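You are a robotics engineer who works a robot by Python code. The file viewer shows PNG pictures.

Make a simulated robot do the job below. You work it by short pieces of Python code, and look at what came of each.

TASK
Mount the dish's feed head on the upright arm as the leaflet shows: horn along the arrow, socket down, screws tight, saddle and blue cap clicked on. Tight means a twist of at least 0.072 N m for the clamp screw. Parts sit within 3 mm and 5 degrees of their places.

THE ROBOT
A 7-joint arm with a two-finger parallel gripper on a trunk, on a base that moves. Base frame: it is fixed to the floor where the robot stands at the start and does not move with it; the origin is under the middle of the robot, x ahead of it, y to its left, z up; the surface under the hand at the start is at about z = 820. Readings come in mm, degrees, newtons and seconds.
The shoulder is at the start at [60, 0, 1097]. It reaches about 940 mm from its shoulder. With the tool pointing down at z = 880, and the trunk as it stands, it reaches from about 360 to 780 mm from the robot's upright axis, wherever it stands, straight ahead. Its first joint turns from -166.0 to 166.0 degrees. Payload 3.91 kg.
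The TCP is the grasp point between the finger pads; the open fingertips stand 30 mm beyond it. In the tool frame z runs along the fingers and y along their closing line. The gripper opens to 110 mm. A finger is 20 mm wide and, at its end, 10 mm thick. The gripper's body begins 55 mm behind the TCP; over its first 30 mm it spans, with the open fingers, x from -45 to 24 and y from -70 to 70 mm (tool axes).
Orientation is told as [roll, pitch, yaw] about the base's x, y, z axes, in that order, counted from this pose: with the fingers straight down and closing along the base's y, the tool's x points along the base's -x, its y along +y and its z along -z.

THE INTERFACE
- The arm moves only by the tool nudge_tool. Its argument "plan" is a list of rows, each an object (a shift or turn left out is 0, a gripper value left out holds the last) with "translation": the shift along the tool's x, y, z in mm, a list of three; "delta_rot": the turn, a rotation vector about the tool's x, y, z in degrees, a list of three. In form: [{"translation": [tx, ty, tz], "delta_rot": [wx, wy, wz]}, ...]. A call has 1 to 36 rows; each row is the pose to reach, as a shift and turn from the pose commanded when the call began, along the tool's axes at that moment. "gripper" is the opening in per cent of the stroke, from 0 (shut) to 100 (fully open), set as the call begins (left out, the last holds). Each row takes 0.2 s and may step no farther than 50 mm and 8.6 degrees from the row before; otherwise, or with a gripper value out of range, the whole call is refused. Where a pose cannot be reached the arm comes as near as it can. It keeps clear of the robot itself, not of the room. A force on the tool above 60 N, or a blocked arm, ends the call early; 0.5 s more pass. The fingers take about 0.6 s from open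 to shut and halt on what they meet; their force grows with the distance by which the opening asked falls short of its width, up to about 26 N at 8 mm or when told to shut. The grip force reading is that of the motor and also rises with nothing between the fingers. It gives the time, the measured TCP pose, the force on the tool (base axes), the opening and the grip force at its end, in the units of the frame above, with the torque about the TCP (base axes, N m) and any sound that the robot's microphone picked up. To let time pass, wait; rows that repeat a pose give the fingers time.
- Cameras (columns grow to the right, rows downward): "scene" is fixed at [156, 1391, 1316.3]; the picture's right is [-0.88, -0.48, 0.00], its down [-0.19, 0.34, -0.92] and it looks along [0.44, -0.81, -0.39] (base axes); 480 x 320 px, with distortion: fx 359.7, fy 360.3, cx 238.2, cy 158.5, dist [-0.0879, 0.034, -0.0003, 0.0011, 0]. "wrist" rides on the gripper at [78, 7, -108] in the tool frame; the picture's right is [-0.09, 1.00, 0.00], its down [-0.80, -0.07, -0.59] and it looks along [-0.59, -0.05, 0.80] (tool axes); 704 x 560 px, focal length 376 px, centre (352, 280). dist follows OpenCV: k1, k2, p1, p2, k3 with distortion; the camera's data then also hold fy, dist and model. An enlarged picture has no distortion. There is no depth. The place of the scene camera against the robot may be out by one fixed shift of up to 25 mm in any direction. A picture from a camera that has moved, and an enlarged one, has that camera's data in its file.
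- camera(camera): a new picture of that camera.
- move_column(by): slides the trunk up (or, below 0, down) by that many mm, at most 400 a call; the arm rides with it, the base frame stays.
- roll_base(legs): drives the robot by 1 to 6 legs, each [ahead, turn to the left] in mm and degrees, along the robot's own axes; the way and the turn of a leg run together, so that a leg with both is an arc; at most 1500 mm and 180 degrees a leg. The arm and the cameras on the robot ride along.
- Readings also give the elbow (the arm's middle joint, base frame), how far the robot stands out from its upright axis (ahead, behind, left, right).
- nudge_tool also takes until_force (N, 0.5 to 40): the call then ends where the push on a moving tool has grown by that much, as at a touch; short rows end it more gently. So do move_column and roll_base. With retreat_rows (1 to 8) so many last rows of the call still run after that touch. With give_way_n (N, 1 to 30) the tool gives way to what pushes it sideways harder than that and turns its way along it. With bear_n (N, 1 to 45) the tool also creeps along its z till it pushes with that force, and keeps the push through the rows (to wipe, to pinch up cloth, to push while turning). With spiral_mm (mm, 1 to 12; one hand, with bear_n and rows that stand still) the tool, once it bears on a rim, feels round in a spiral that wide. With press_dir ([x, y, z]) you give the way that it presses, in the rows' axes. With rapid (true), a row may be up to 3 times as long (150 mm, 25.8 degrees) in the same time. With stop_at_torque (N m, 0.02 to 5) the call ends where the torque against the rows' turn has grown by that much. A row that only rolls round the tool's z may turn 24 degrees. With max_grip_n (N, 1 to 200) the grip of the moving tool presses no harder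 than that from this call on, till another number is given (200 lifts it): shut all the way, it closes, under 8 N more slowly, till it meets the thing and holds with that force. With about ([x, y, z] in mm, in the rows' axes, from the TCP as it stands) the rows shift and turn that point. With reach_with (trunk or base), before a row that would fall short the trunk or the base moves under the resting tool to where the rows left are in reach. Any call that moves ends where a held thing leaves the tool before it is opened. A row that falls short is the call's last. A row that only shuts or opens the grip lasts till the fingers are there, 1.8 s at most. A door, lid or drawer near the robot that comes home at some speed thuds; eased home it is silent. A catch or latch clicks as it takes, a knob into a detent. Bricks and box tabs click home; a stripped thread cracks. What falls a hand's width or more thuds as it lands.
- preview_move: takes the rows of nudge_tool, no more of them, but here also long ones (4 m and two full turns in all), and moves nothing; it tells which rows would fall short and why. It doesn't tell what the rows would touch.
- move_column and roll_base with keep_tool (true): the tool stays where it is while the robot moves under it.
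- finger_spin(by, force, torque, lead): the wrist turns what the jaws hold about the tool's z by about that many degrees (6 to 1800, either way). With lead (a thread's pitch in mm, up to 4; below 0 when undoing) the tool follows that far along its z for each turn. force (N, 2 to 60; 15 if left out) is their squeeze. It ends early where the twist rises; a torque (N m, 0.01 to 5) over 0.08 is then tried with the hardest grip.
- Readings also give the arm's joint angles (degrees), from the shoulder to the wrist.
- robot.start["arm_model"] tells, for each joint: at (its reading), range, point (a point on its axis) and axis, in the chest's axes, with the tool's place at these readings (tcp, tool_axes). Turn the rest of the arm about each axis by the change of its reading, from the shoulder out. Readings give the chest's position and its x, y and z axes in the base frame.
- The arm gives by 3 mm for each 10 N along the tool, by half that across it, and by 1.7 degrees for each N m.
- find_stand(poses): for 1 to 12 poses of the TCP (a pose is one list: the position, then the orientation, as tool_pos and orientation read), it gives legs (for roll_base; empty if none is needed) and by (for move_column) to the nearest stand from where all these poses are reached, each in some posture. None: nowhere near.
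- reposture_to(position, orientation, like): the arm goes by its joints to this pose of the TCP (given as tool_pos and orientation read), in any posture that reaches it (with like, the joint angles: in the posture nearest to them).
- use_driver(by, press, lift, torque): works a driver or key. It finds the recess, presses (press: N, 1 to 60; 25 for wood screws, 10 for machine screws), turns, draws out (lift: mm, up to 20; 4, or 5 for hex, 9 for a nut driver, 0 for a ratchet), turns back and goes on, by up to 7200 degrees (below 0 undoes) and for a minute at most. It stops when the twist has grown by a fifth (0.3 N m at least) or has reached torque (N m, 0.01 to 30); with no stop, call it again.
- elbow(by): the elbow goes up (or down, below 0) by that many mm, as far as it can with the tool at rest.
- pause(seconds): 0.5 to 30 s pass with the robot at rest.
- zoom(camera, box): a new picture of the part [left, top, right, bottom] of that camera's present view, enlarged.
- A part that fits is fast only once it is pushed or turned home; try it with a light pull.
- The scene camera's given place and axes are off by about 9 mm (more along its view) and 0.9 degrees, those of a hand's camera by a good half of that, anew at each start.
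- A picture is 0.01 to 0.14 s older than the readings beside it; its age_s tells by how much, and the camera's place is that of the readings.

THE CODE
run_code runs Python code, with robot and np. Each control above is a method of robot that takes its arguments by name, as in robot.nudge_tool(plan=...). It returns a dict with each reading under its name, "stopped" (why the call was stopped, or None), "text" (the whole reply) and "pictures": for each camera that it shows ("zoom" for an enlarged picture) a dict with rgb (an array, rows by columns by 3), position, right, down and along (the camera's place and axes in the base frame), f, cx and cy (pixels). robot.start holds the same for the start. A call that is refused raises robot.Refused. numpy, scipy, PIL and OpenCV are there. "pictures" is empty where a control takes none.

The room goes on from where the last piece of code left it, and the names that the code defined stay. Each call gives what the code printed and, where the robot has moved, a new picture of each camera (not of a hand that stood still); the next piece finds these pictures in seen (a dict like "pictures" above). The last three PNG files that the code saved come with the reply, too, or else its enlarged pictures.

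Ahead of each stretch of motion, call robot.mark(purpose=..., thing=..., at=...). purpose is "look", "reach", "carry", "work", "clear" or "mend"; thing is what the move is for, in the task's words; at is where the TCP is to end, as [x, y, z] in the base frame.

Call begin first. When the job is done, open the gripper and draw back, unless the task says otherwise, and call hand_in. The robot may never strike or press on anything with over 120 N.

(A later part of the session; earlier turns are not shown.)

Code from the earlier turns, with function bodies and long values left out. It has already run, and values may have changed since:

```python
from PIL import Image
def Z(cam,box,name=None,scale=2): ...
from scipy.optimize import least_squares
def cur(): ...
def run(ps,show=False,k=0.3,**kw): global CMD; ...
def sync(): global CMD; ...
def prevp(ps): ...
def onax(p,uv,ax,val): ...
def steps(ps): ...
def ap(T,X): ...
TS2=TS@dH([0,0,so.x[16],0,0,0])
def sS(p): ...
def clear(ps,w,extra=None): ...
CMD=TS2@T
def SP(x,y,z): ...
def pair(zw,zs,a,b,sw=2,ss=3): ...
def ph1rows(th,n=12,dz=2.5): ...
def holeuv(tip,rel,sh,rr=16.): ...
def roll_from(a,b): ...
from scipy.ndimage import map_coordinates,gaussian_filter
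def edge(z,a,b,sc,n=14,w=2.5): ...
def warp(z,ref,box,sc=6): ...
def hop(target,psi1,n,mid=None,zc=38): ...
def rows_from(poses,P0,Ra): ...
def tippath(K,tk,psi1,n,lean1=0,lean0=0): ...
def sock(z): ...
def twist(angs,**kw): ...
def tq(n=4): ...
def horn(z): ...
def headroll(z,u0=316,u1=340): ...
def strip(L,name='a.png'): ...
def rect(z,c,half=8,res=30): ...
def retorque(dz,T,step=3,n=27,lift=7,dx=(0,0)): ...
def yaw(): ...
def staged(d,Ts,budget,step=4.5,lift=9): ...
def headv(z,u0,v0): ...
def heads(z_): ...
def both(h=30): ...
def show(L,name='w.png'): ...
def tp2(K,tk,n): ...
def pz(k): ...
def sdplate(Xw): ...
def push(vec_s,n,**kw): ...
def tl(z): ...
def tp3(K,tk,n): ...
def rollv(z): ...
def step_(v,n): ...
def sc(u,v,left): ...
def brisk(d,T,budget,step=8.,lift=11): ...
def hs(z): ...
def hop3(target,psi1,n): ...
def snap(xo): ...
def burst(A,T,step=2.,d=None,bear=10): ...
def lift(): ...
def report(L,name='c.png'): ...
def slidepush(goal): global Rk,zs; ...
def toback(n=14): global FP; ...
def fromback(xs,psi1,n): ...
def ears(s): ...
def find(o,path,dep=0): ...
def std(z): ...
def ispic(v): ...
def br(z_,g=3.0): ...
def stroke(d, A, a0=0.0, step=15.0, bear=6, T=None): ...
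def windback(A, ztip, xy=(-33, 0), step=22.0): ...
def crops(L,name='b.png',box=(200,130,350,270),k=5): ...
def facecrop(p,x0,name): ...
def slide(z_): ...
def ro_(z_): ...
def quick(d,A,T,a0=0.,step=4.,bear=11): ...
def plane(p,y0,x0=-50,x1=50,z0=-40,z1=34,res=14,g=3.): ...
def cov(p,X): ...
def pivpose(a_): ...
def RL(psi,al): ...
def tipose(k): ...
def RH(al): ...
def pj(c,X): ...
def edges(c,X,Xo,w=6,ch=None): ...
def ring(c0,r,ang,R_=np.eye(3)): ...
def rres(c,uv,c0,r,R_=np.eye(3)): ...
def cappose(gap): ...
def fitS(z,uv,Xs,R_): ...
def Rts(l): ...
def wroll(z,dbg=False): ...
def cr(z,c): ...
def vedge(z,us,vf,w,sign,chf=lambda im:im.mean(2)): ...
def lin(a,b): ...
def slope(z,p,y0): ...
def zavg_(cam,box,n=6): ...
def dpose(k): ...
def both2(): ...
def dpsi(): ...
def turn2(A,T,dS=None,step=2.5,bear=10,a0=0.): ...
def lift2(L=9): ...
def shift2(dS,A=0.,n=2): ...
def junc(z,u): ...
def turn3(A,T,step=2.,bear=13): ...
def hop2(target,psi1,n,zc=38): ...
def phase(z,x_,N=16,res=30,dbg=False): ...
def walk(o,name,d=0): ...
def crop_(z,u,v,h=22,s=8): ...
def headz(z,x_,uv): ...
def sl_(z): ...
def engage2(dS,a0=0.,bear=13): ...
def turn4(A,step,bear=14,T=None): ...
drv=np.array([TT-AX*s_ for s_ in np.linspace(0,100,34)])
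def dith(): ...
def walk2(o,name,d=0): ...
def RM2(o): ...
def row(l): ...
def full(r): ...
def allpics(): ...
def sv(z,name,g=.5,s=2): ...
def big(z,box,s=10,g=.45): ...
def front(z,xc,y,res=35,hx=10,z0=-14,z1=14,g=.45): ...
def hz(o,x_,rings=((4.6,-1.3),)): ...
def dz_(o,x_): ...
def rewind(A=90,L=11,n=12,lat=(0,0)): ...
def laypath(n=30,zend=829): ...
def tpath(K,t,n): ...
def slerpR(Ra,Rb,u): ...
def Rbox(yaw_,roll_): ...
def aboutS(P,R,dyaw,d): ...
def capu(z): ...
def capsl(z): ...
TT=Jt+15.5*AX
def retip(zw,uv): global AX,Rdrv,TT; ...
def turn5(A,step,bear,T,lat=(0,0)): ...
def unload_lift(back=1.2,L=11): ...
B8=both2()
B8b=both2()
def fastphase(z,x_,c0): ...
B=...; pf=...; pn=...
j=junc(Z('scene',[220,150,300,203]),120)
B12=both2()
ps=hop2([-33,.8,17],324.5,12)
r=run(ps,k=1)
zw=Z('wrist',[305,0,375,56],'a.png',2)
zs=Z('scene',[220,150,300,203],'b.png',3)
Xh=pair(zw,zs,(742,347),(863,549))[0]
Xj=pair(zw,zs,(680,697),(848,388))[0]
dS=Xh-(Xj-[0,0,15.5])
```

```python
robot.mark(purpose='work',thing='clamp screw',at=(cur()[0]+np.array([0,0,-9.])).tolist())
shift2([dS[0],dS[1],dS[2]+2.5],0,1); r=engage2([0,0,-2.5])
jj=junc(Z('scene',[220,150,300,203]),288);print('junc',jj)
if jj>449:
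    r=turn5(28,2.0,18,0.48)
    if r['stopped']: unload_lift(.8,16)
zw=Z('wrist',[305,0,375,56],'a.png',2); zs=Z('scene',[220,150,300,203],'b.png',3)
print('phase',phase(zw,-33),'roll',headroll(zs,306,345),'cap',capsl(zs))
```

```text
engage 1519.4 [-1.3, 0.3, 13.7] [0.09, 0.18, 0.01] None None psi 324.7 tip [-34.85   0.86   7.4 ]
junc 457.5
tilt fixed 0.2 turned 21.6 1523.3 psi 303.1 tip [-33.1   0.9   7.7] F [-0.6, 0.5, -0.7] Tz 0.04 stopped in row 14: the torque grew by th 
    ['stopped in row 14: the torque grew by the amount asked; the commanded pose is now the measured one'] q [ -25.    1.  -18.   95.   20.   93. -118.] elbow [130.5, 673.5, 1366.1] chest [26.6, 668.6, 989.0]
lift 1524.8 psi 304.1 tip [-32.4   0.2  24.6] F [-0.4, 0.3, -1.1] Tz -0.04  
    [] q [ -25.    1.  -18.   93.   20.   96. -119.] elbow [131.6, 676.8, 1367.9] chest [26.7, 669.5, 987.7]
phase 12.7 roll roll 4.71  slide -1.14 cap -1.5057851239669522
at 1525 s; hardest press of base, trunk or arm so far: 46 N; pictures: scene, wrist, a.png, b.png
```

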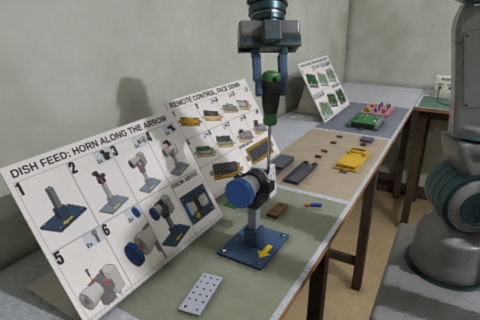

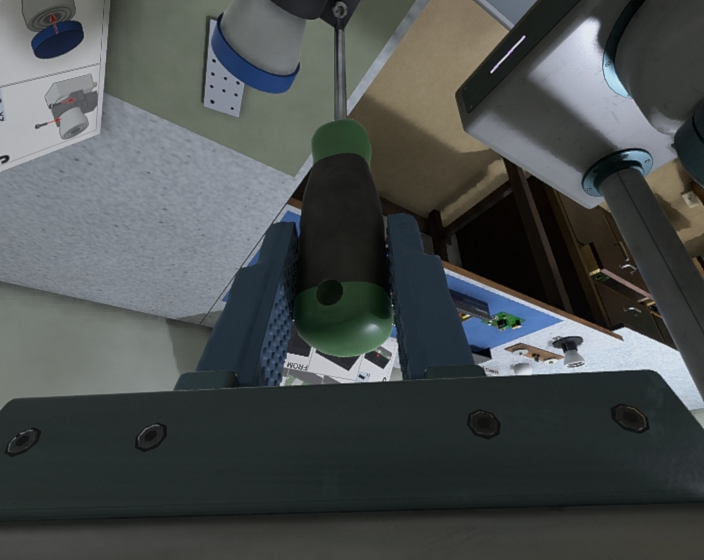

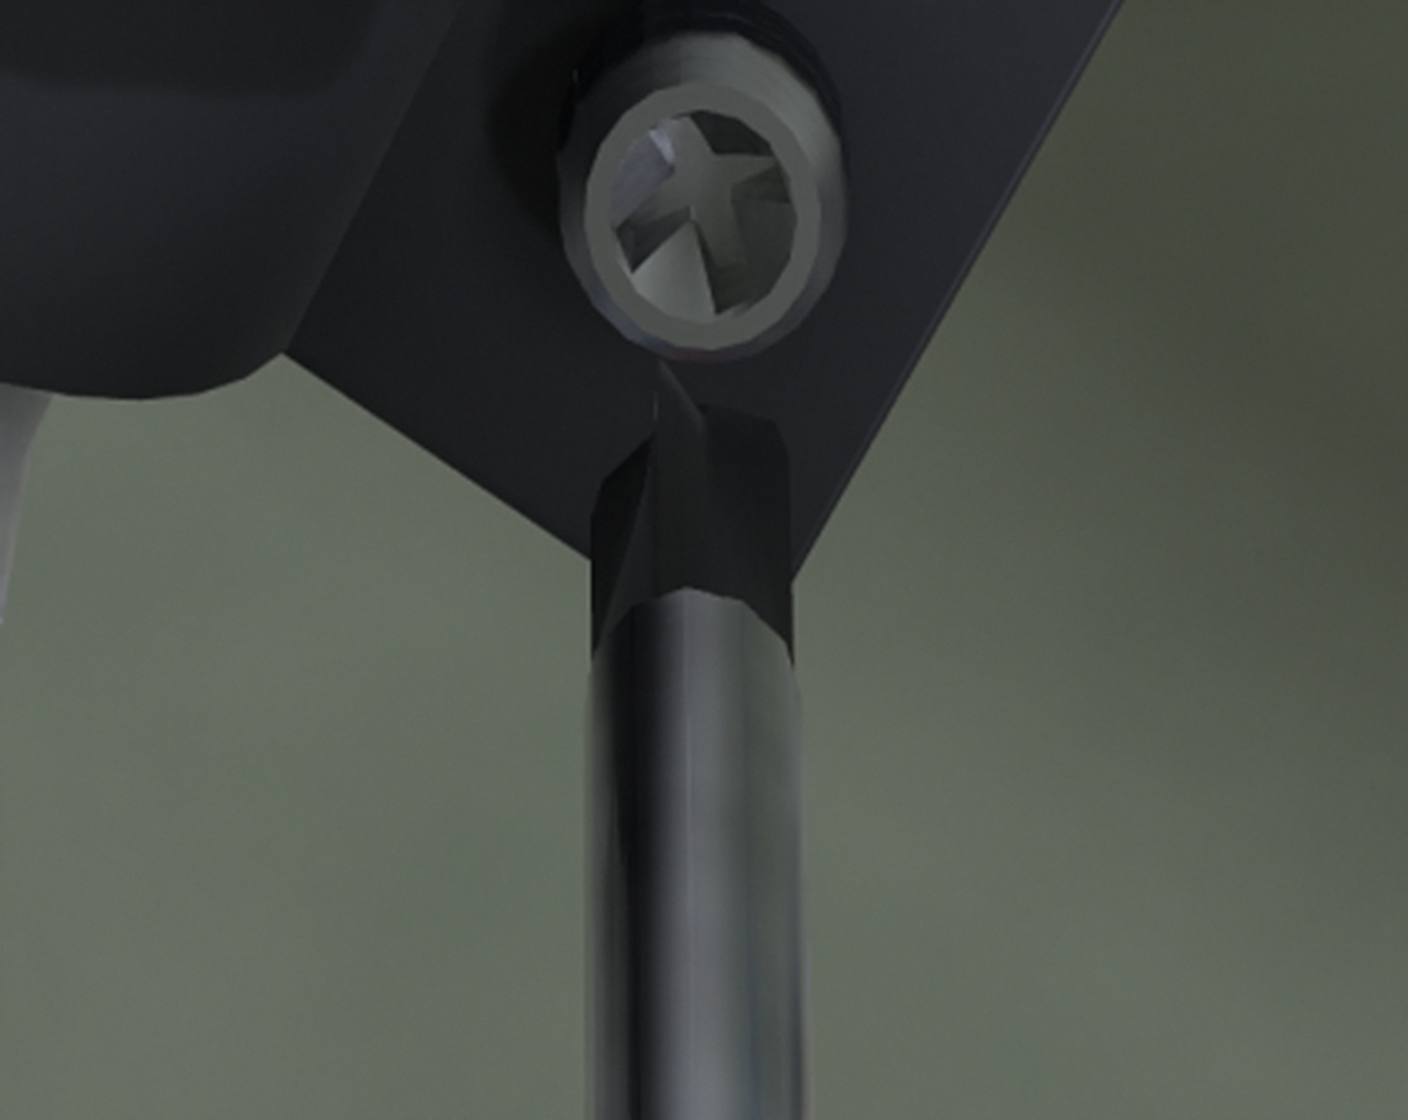

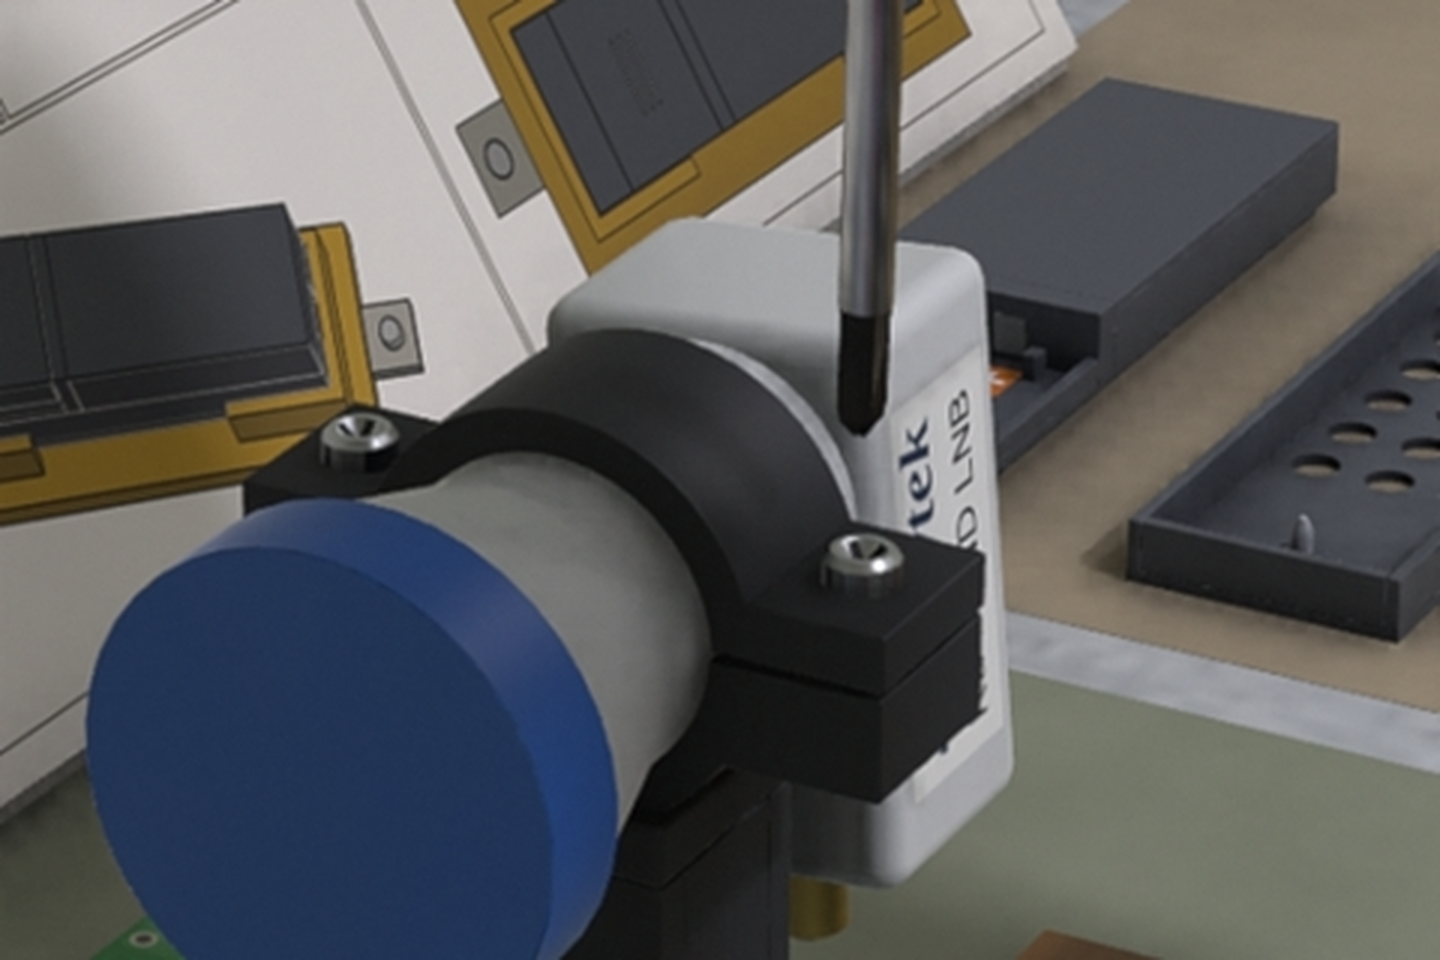

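```python
z1=Z('scene',[205,150,325,230],'a.png',3)
z2=Z('scene',[0,140,230,320],'b.png',3)
```

```text
at 1525 s; hardest press of base, trunk or arm so far: 46 N; pictures: a.png, b.png
```

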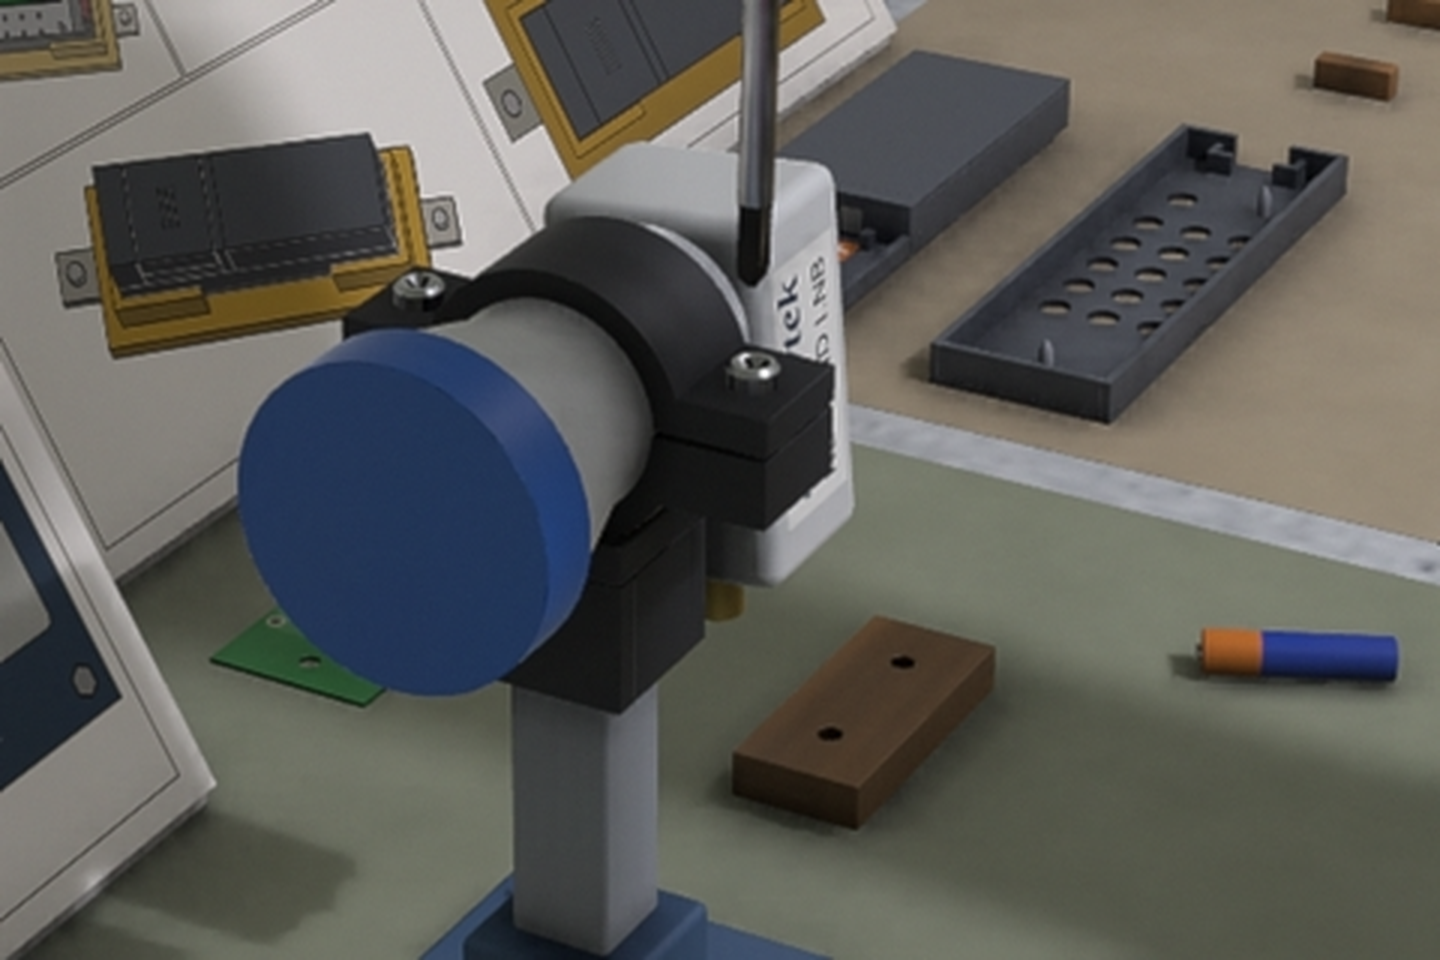

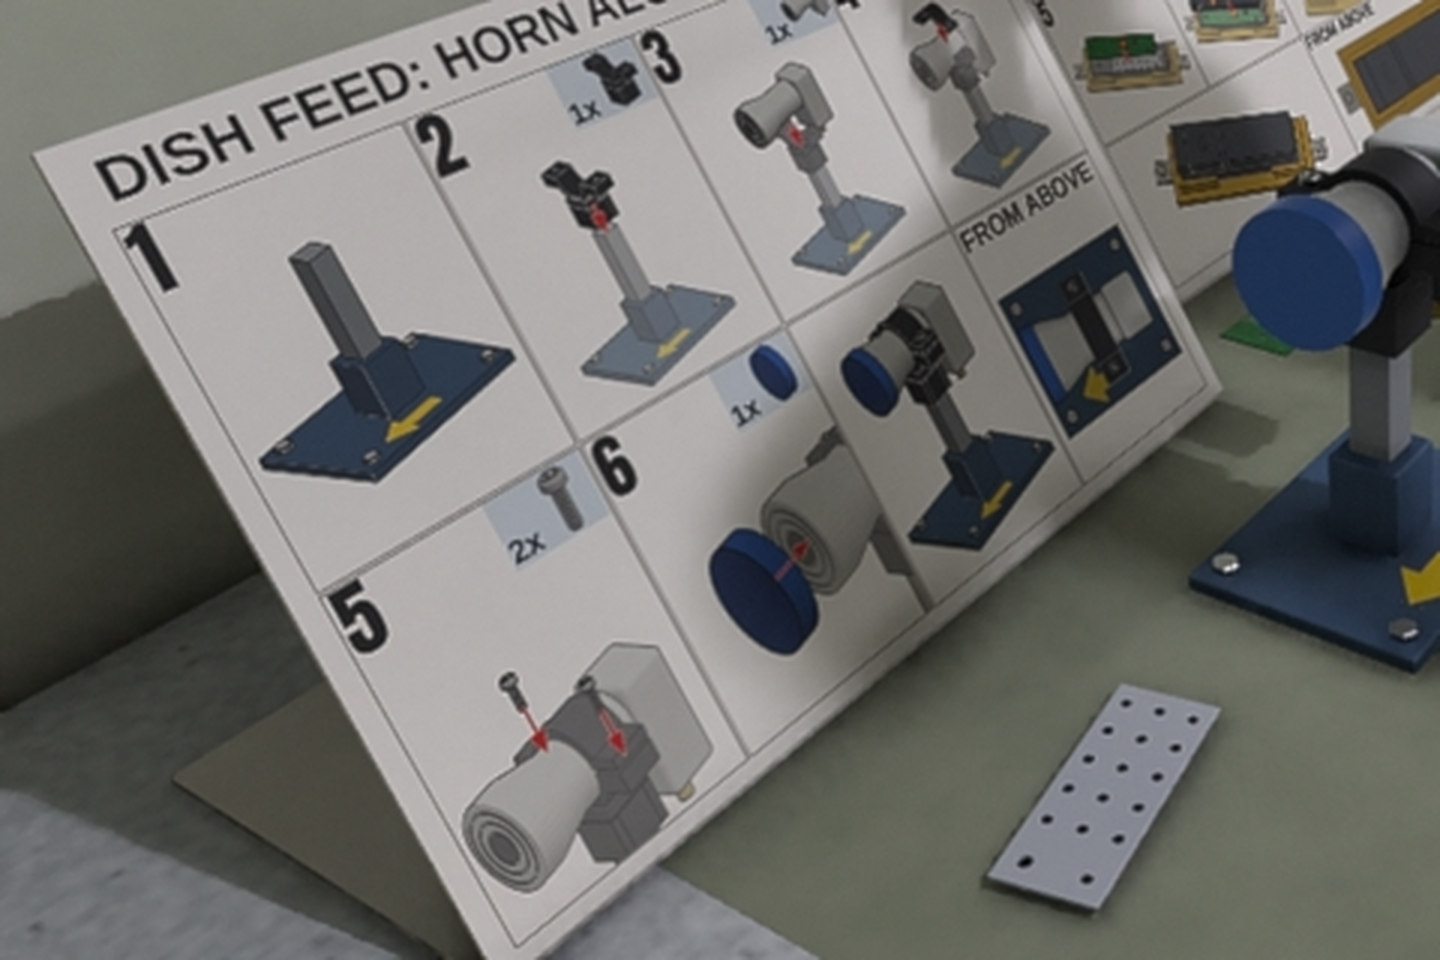

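```python
def zav(box,n=6):
    zs_=[Z('scene',box) for _ in range(n)];z=dict(zs_[0]);z['rgb']=np.mean([q['rgb'].astype(float) for q in zs_],0);return z
za=zav([220,150,300,203]);print(headroll(za,306,345),capsl(za))
zb=zav([215,200,295,253]);Image.fromarray(zb['rgb'].astype(np.uint8)).resize((1440,960),Image.LANCZOS).save('a.png')
im=gaussian_filter(zb['rgb'],(.5,.5,0));c=sS(zb)
ch=im[...,2]-.8*im[...,1]
for (u0,u1,sg,yy) in ((188,206,1,10),(260,278,-1,-10)):
    pts=[]
    for v_ in range(50,132):
        us=np.arange(u0,u1,.05);pr=map_coordinates(ch,[np.full_like(us,v_),us],order=3);g=sg*np.gradient(pr);pts.append((us[g.argmax()]+.5,v_+.5))
    X=np.array([onax(c,p,1,yy) for p in np.array(pts)])
    s=least_squares(lambda k:X[:,0]-k[0]*X[:,2]-k[1],[0,np.median(X[:,0])],loss='cauchy',f_scale=.1)
    print(np.degrees(s.x[0]),s.x[1],np.std(s.fun))
```

```text
roll 4.69  slide -1.13 -1.5030303030303114
0.15221721468982702 8.865315278331876 0.35972545604849604
0.011741377051914111 -9.49353638096149 0.02768030463867041
at 1525 s; hardest press of base, trunk or arm so far: 46 N; pictures: a.png
```

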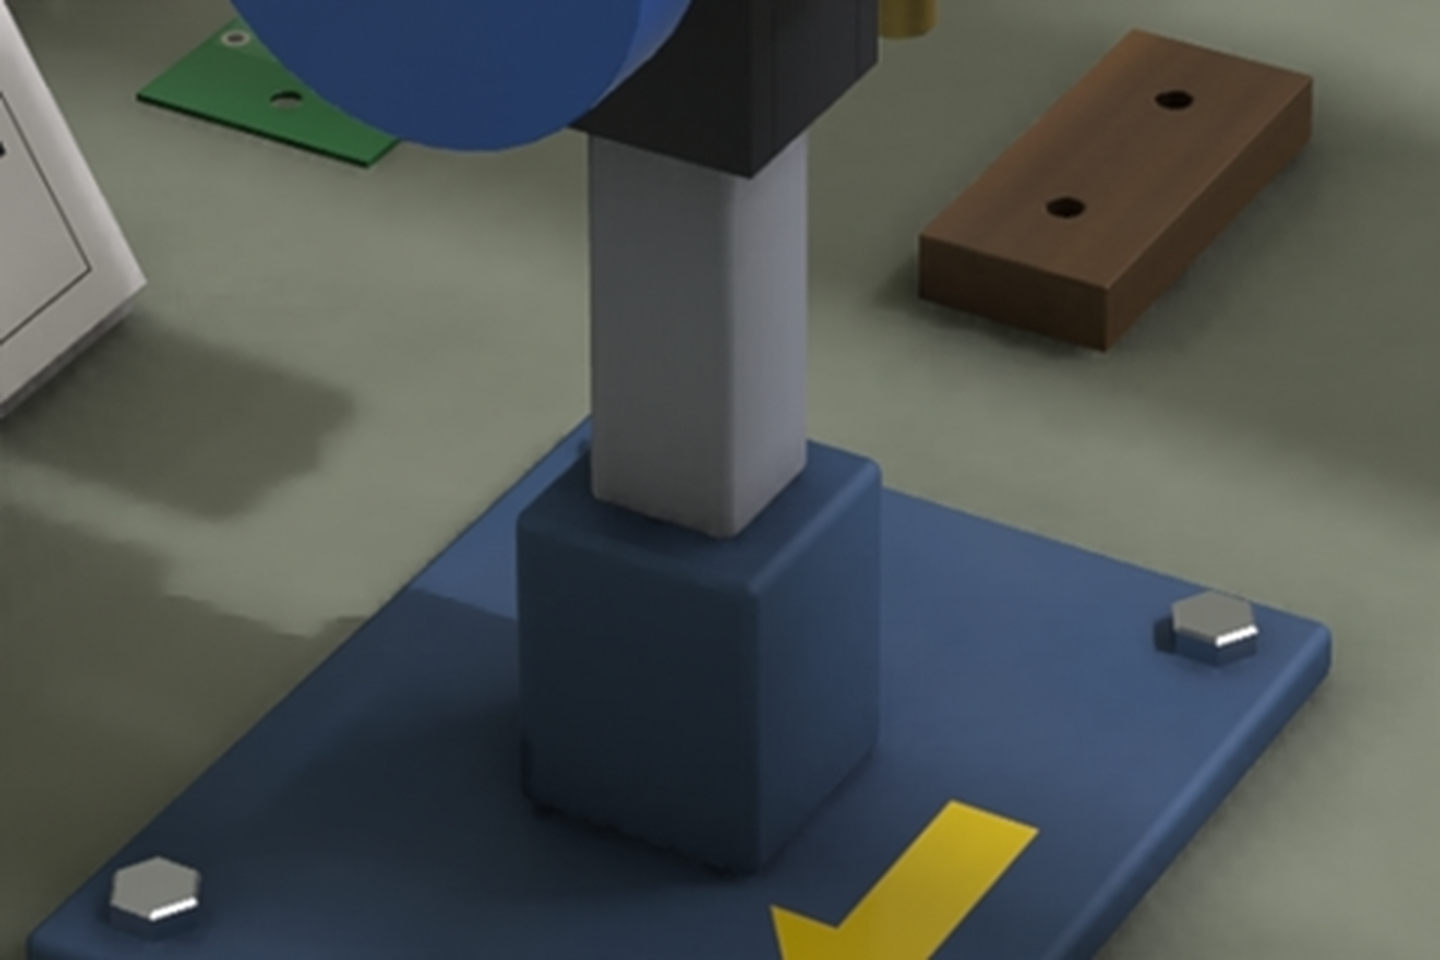

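```python
retip(zw,(697,697));sync()
tip0=ap(CMD,TT);p0=dpsi();print(tip0,p0)
K1=[[*tip0,p0,90],[*SP(-27,1,44),p0-12,85],[*SP(2,4,60),262,68]]
ps1=[dpose(k) for k in tpath(K1,[0,1,2.6],9)]
print(steps(ps1));print(clear(ps1,32,drv))
print(prevp(ps1))
```

```text
TT [ 64.14   0.1  177.68]
[ 439.31  775.5  1003.11] 303.99952023424567
(np.float64(15.231136486720297), np.float64(8.228974840640323))
clearance work/leaflet/table [ 13.72 209.89 188.31] [0 8 0]
[[ 13.72 226.26 188.31]
 [ 16.98 227.55 194.13]
 [ 22.   228.09 200.91]
 [ 26.51 227.28 206.11]
 [ 30.98 225.13 210.65]
 [ 34.14 221.68 214.68]
 [ 36.63 216.93 217.97]
 [ 38.   212.53 219.82]
 [ 38.52 209.89 220.55]]
9 every row is in reach
{'stopped': None, 'text': 'every row is in reach', 'every row is in reach': '', 'pictures': {}}
at 1525 s; hardest press of base, trunk or arm so far: 46 N; pictures: scene, wrist
```

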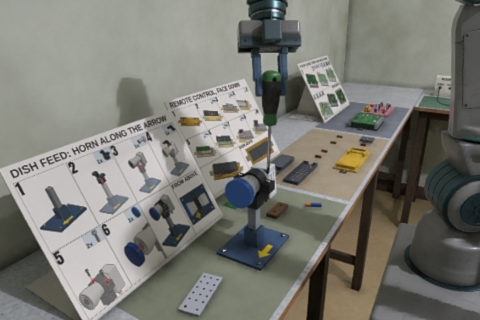

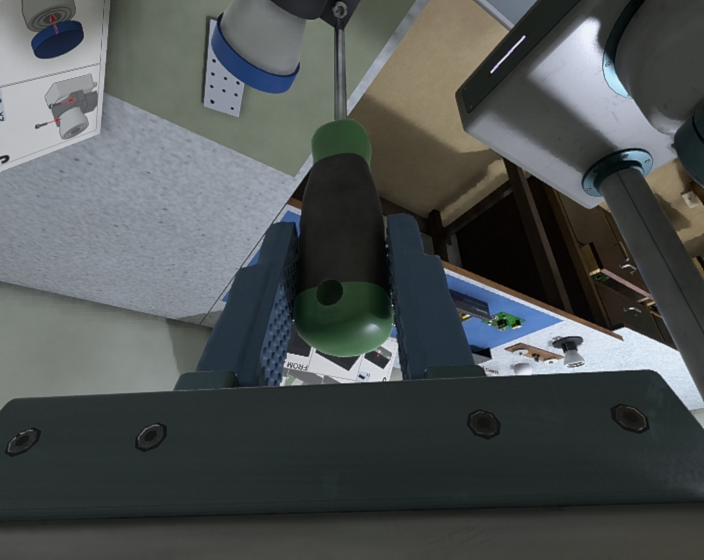

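```python
robot.mark(purpose='carry',thing='screwdriver',at=ps1[-1][0].tolist())
r=run(ps1,k=1);full(r)
zz=both2();print('near',phase(zz[0],-33),'far',phase(zz[1],33))
Image.fromarray(np.hstack([rect(zz[0],[-33,0,11.7],half=10,res=35),rect(zz[1],[33,0,11.7],half=10,res=35)])).save('a.png')
zs=Z('scene',[220,150,300,203],'b.png',3);print(headroll(zs,306,345),capsl(zs))
```

```text
t 1527.0 pos [ 477.45  842.75 1215.28] ori [-3.16  0.19 82.6 ] F [0.3, 1.2, -0.8] T [0.04, -0.01, -0.02] w 32.7 g 26.2 stop None {'hardest press of base, trunk or arm so far': '46 N', 'stops so far': 4}
  q [-35.9, 5.2, -9.6, 81.9, -0.9, 90.4, -58.4] elbow [147.3, 703.6, 1363.0] chest z 987.7
    [] q [-36.   5. -10.  82.  -1.  90. -58.] elbow [147.3, 703.6, 1363.0] chest [26.5, 669.3, 987.7]
near 13.0 far 21.2
roll 4.68  slide -1.13 -1.4975206611570315
at 1527 s; hardest press of base, trunk or arm so far: 46 N; pictures: scene, wrist, a.png, b.png
```

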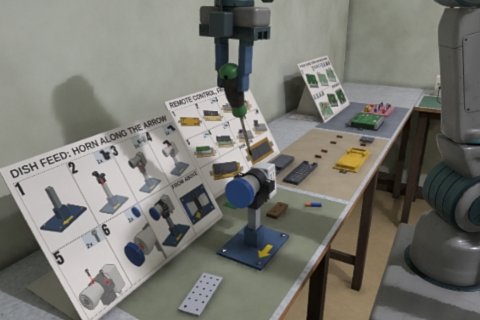

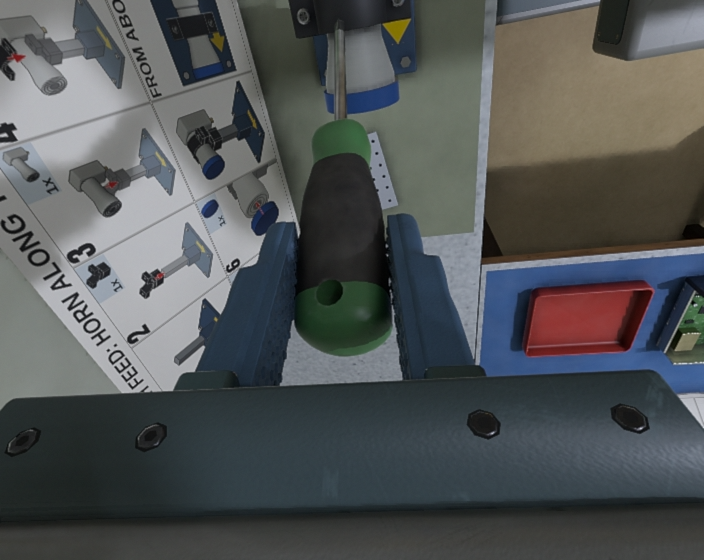

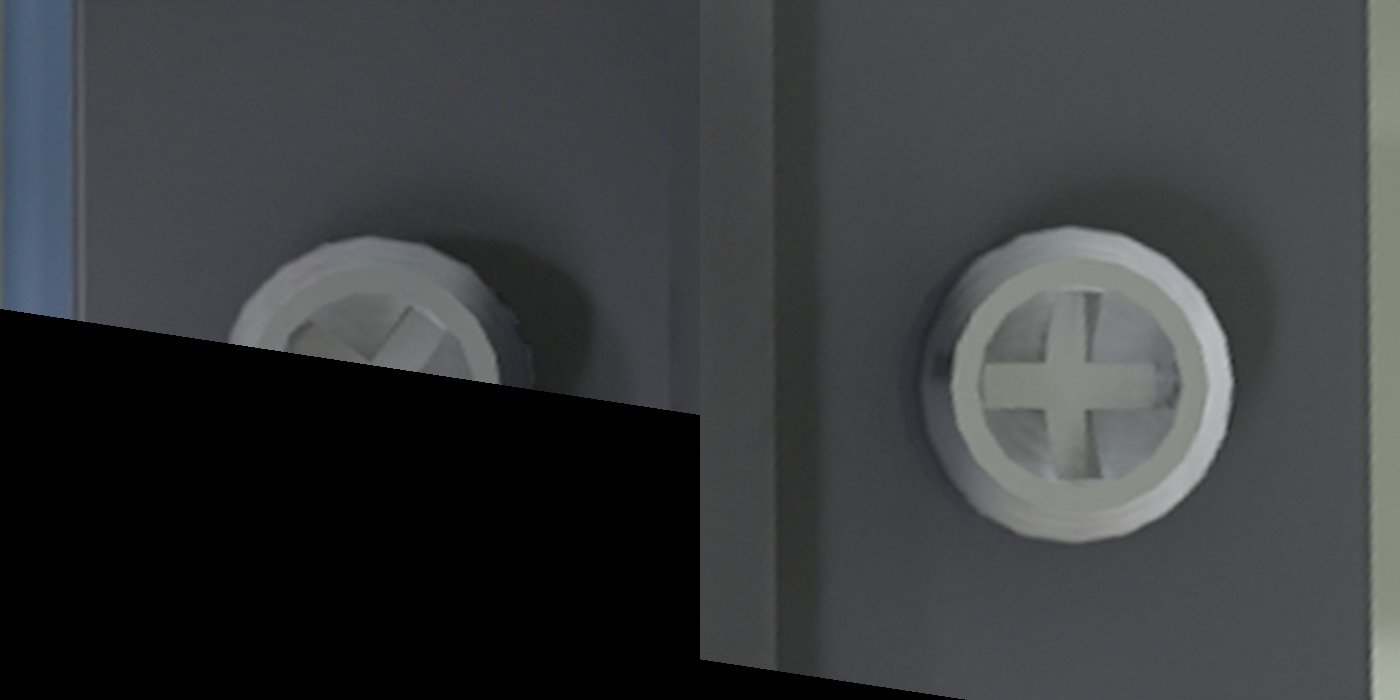

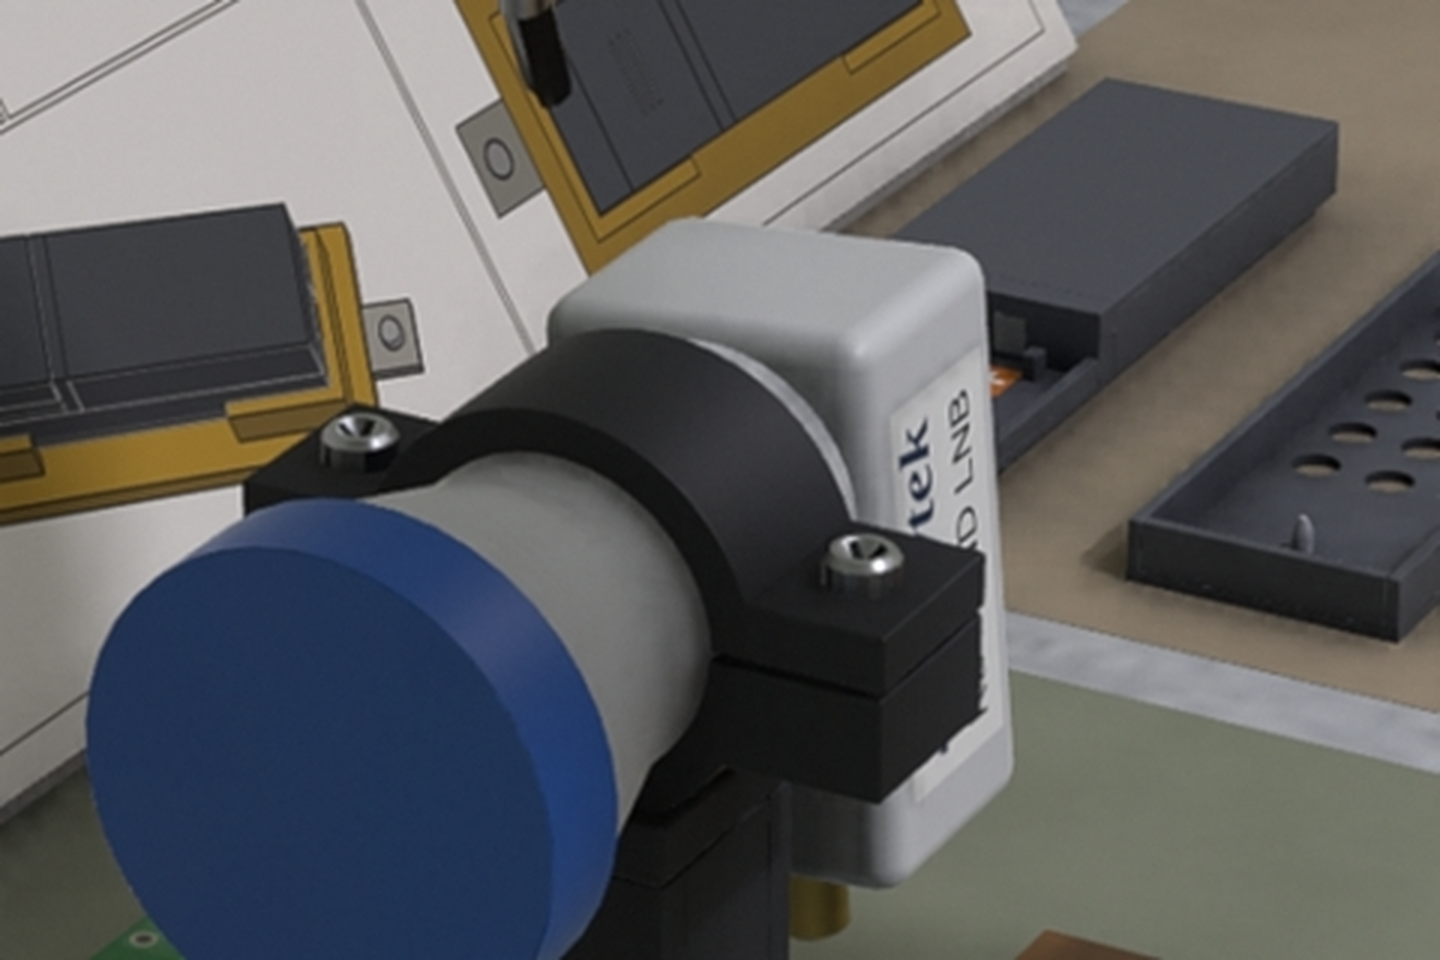

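```python
names=list(globals().keys())
out=[]
for k in names[-90:]:
    v_=globals()[k]
    if isinstance(v_,dict) and 'rgb' in v_: out.append((k,np.round(v_['position']).tolist(),v_['rgb'].shape))
    elif isinstance(v_,(list,tuple)) and len(v_) and isinstance(v_[0],dict) and 'rgb' in v_[0]: out.append((k,len(v_),np.round(v_[0]['position']).tolist()))
print(out);print(names[-90:])
import linecache
ks=[k for k in linecache.cache if not k.startswith('/usr') and 'site-packages' not in k];print(len(ks),ks[-12:])
```

```text
[('NB', [445.0, 656.0, 1256.0], (560, 704, 3)), ('B26', 2, [445.0, 656.0, 1256.0]), ('B27', 2, [443.0, 654.0, 1252.0]), ('znow', [156.0, 1391.0, 1316.0], (320, 480, 3)), ('L_', 4, [156.0, 1391.0, 1316.0]), ('znow2', [156.0, 1391.0, 1316.0], (320, 480, 3)), ('zq', [156.0, 1391.0, 1316.0], (320, 480, 3)), ('NW1', [514.0, 674.0, 1252.0], (560, 704, 3)), ('B8b', 2, [454.0, 769.0, 1325.0]), ('B', 2, [472.0, 884.0, 1121.0])]
['NB', 'dith', 'vn', 'vf', 'dyaw', 'C', 'vv', 'B26', 'walk2', 'ims_', 'ks_', 'B27', 'datetime', 'row', 'R00', 'RM2', 'R0_old', 'ql', 'bx', 'ps_', 'full', 'allpics', 'AP', 'el', 'sv', 'big', 'front', 'znow', 'L_', 'top', 'bot', 'std_', 'hz', 'znow2', 'r0', 'dz_', 'rewind', 'zq', 'NW1', 'laypath', 'tpath', 'slerpR', 'Rbox', 'Ph', 'Tc', 'aboutS', 'TB0', 'capu', 'c188', 'capsl', 'v1', 'y00', 'F', 'Rc_', 'Pc_', 'Pg', 'Rg', 'TG3', 'psi1', 'Jt', 'butt', 'AXn', 'Pn', 'Rn', 'Ru', 'brentq', 'LJ', 'retip', 'turn5', 'unload_lift', 'B8b', 'Pe', 'Re', 'TG4', 'Rp_', 'Ct', 'Pp', 'B', 'fastphase', 'HB', 'pn', 'pf', 'tp_', 'TG5', 'jj', 'zav', 'ch', 'u0', 'sg', 'ps1']
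469 ['code456', 'code457', 'code458', 'code459', 'code460', 'code461', 'code462', 'code463', 'code464', 'code465', 'code466', 'code467']
at 1527 s; hardest press of base, trunk or arm so far: 46 N; pictures: none, as the robot has not moved
```

```python
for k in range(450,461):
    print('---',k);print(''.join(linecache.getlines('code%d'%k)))
print(pn,pf)
Image.fromarray(np.hstack([rect(B[0],[-33,0,11.7],half=10,res=35),rect(B[1],[33,0,11.7],half=10,res=35)])).save('a.png')
Image.fromarray(np.hstack([rect(B8b[0],[-33,0,11.7],half=10,res=35),rect(B8b[1],[33,0,11.7],half=10,res=35)])).save('b.png')
```

```text
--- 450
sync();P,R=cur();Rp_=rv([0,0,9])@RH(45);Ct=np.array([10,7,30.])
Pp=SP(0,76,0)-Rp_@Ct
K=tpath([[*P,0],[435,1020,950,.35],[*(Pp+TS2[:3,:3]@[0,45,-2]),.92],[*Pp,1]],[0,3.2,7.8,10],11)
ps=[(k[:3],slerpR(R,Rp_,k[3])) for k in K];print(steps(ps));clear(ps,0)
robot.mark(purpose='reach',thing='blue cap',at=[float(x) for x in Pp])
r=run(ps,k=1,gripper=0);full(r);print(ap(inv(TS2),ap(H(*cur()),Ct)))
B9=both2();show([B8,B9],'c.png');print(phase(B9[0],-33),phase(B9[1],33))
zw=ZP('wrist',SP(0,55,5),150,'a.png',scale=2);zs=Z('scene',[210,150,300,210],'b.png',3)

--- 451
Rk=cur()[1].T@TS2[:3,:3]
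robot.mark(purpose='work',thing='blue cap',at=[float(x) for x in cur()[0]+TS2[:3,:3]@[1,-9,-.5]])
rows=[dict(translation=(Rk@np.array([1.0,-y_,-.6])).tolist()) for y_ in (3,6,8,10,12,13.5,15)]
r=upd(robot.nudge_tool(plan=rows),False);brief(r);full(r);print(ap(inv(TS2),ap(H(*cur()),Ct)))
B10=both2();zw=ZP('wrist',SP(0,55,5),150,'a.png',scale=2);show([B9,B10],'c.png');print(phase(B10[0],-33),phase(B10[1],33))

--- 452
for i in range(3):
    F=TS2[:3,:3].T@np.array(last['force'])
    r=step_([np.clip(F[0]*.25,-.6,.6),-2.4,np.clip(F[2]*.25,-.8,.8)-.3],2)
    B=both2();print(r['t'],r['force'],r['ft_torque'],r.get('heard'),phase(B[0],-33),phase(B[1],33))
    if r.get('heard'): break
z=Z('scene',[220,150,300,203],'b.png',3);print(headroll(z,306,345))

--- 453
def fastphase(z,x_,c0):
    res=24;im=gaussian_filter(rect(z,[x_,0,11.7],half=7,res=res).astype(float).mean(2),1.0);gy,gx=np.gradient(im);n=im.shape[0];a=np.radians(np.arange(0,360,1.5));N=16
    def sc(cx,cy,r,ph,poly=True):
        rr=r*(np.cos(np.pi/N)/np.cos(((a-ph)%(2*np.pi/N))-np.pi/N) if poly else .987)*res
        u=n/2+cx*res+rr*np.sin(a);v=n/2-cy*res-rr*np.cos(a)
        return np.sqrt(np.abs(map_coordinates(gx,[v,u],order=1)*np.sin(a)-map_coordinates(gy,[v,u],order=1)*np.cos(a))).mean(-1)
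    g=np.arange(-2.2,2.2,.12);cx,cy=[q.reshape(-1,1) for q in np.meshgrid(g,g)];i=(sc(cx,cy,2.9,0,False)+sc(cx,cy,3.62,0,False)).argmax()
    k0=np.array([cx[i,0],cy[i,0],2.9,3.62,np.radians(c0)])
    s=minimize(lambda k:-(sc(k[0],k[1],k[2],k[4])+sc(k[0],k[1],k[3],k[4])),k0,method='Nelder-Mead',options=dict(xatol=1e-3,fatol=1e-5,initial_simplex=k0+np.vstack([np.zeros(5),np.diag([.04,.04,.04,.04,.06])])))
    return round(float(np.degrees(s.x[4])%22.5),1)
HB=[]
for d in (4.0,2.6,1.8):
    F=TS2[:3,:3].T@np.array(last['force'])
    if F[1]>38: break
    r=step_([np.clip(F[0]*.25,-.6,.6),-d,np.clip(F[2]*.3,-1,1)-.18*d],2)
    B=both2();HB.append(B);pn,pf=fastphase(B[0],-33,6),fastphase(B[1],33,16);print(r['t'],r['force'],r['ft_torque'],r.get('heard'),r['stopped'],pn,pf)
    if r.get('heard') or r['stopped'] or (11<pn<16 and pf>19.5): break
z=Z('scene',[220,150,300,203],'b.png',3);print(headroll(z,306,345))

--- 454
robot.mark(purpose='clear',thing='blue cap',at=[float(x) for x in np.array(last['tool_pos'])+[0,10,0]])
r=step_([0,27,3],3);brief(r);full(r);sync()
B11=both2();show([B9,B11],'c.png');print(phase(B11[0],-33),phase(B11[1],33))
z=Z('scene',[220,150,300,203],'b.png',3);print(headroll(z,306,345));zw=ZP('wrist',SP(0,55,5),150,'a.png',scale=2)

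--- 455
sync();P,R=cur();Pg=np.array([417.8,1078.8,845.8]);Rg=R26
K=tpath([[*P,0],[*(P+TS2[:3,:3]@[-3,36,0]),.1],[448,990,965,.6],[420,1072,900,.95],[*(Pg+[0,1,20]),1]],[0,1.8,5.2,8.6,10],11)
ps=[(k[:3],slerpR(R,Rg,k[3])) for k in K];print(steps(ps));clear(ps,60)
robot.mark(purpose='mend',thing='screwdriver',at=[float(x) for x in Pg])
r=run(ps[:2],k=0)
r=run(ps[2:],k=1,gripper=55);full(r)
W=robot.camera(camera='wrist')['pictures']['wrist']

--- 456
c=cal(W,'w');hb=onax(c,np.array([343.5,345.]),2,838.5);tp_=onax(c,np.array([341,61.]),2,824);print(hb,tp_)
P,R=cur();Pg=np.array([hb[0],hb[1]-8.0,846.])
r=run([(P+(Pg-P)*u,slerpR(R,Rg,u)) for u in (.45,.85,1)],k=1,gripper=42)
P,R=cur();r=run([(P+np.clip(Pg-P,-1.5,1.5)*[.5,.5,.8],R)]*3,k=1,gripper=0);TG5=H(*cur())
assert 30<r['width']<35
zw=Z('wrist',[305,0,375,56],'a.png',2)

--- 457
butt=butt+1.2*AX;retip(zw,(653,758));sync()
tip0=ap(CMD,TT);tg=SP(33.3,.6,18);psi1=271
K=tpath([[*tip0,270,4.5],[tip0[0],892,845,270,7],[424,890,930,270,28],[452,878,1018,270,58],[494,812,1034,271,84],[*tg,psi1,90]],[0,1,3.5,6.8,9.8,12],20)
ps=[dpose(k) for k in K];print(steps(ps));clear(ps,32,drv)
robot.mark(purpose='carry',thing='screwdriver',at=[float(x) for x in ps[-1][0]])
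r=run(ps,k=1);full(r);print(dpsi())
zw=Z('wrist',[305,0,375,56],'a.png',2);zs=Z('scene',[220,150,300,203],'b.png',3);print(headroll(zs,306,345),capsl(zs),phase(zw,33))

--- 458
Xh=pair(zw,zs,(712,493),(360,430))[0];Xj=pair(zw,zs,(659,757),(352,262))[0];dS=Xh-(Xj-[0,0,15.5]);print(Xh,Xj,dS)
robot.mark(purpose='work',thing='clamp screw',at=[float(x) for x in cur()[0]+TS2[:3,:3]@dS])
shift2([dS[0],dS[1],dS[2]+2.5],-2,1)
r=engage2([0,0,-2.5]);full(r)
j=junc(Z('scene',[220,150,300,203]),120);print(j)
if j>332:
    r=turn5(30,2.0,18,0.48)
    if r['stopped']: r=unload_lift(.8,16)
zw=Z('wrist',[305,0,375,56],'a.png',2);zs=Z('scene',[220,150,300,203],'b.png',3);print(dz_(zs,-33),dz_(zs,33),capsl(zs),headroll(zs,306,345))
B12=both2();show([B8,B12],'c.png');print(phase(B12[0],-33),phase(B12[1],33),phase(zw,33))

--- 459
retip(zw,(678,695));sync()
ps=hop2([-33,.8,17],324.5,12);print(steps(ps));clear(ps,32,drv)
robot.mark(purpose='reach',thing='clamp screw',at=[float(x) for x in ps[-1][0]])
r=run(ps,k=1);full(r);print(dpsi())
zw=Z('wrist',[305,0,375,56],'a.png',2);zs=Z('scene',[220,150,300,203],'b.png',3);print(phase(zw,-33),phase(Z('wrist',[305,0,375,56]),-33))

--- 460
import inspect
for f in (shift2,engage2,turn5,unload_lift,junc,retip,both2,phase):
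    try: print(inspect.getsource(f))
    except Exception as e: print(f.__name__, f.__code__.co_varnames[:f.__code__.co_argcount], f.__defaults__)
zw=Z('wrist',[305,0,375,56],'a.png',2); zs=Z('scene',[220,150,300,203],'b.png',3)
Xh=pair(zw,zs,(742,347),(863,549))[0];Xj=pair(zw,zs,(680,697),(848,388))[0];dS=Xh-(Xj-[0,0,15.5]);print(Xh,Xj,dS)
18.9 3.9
at 1527 s; hardest press of base, trunk or arm so far: 46 N; pictures: a.png, b.png
```

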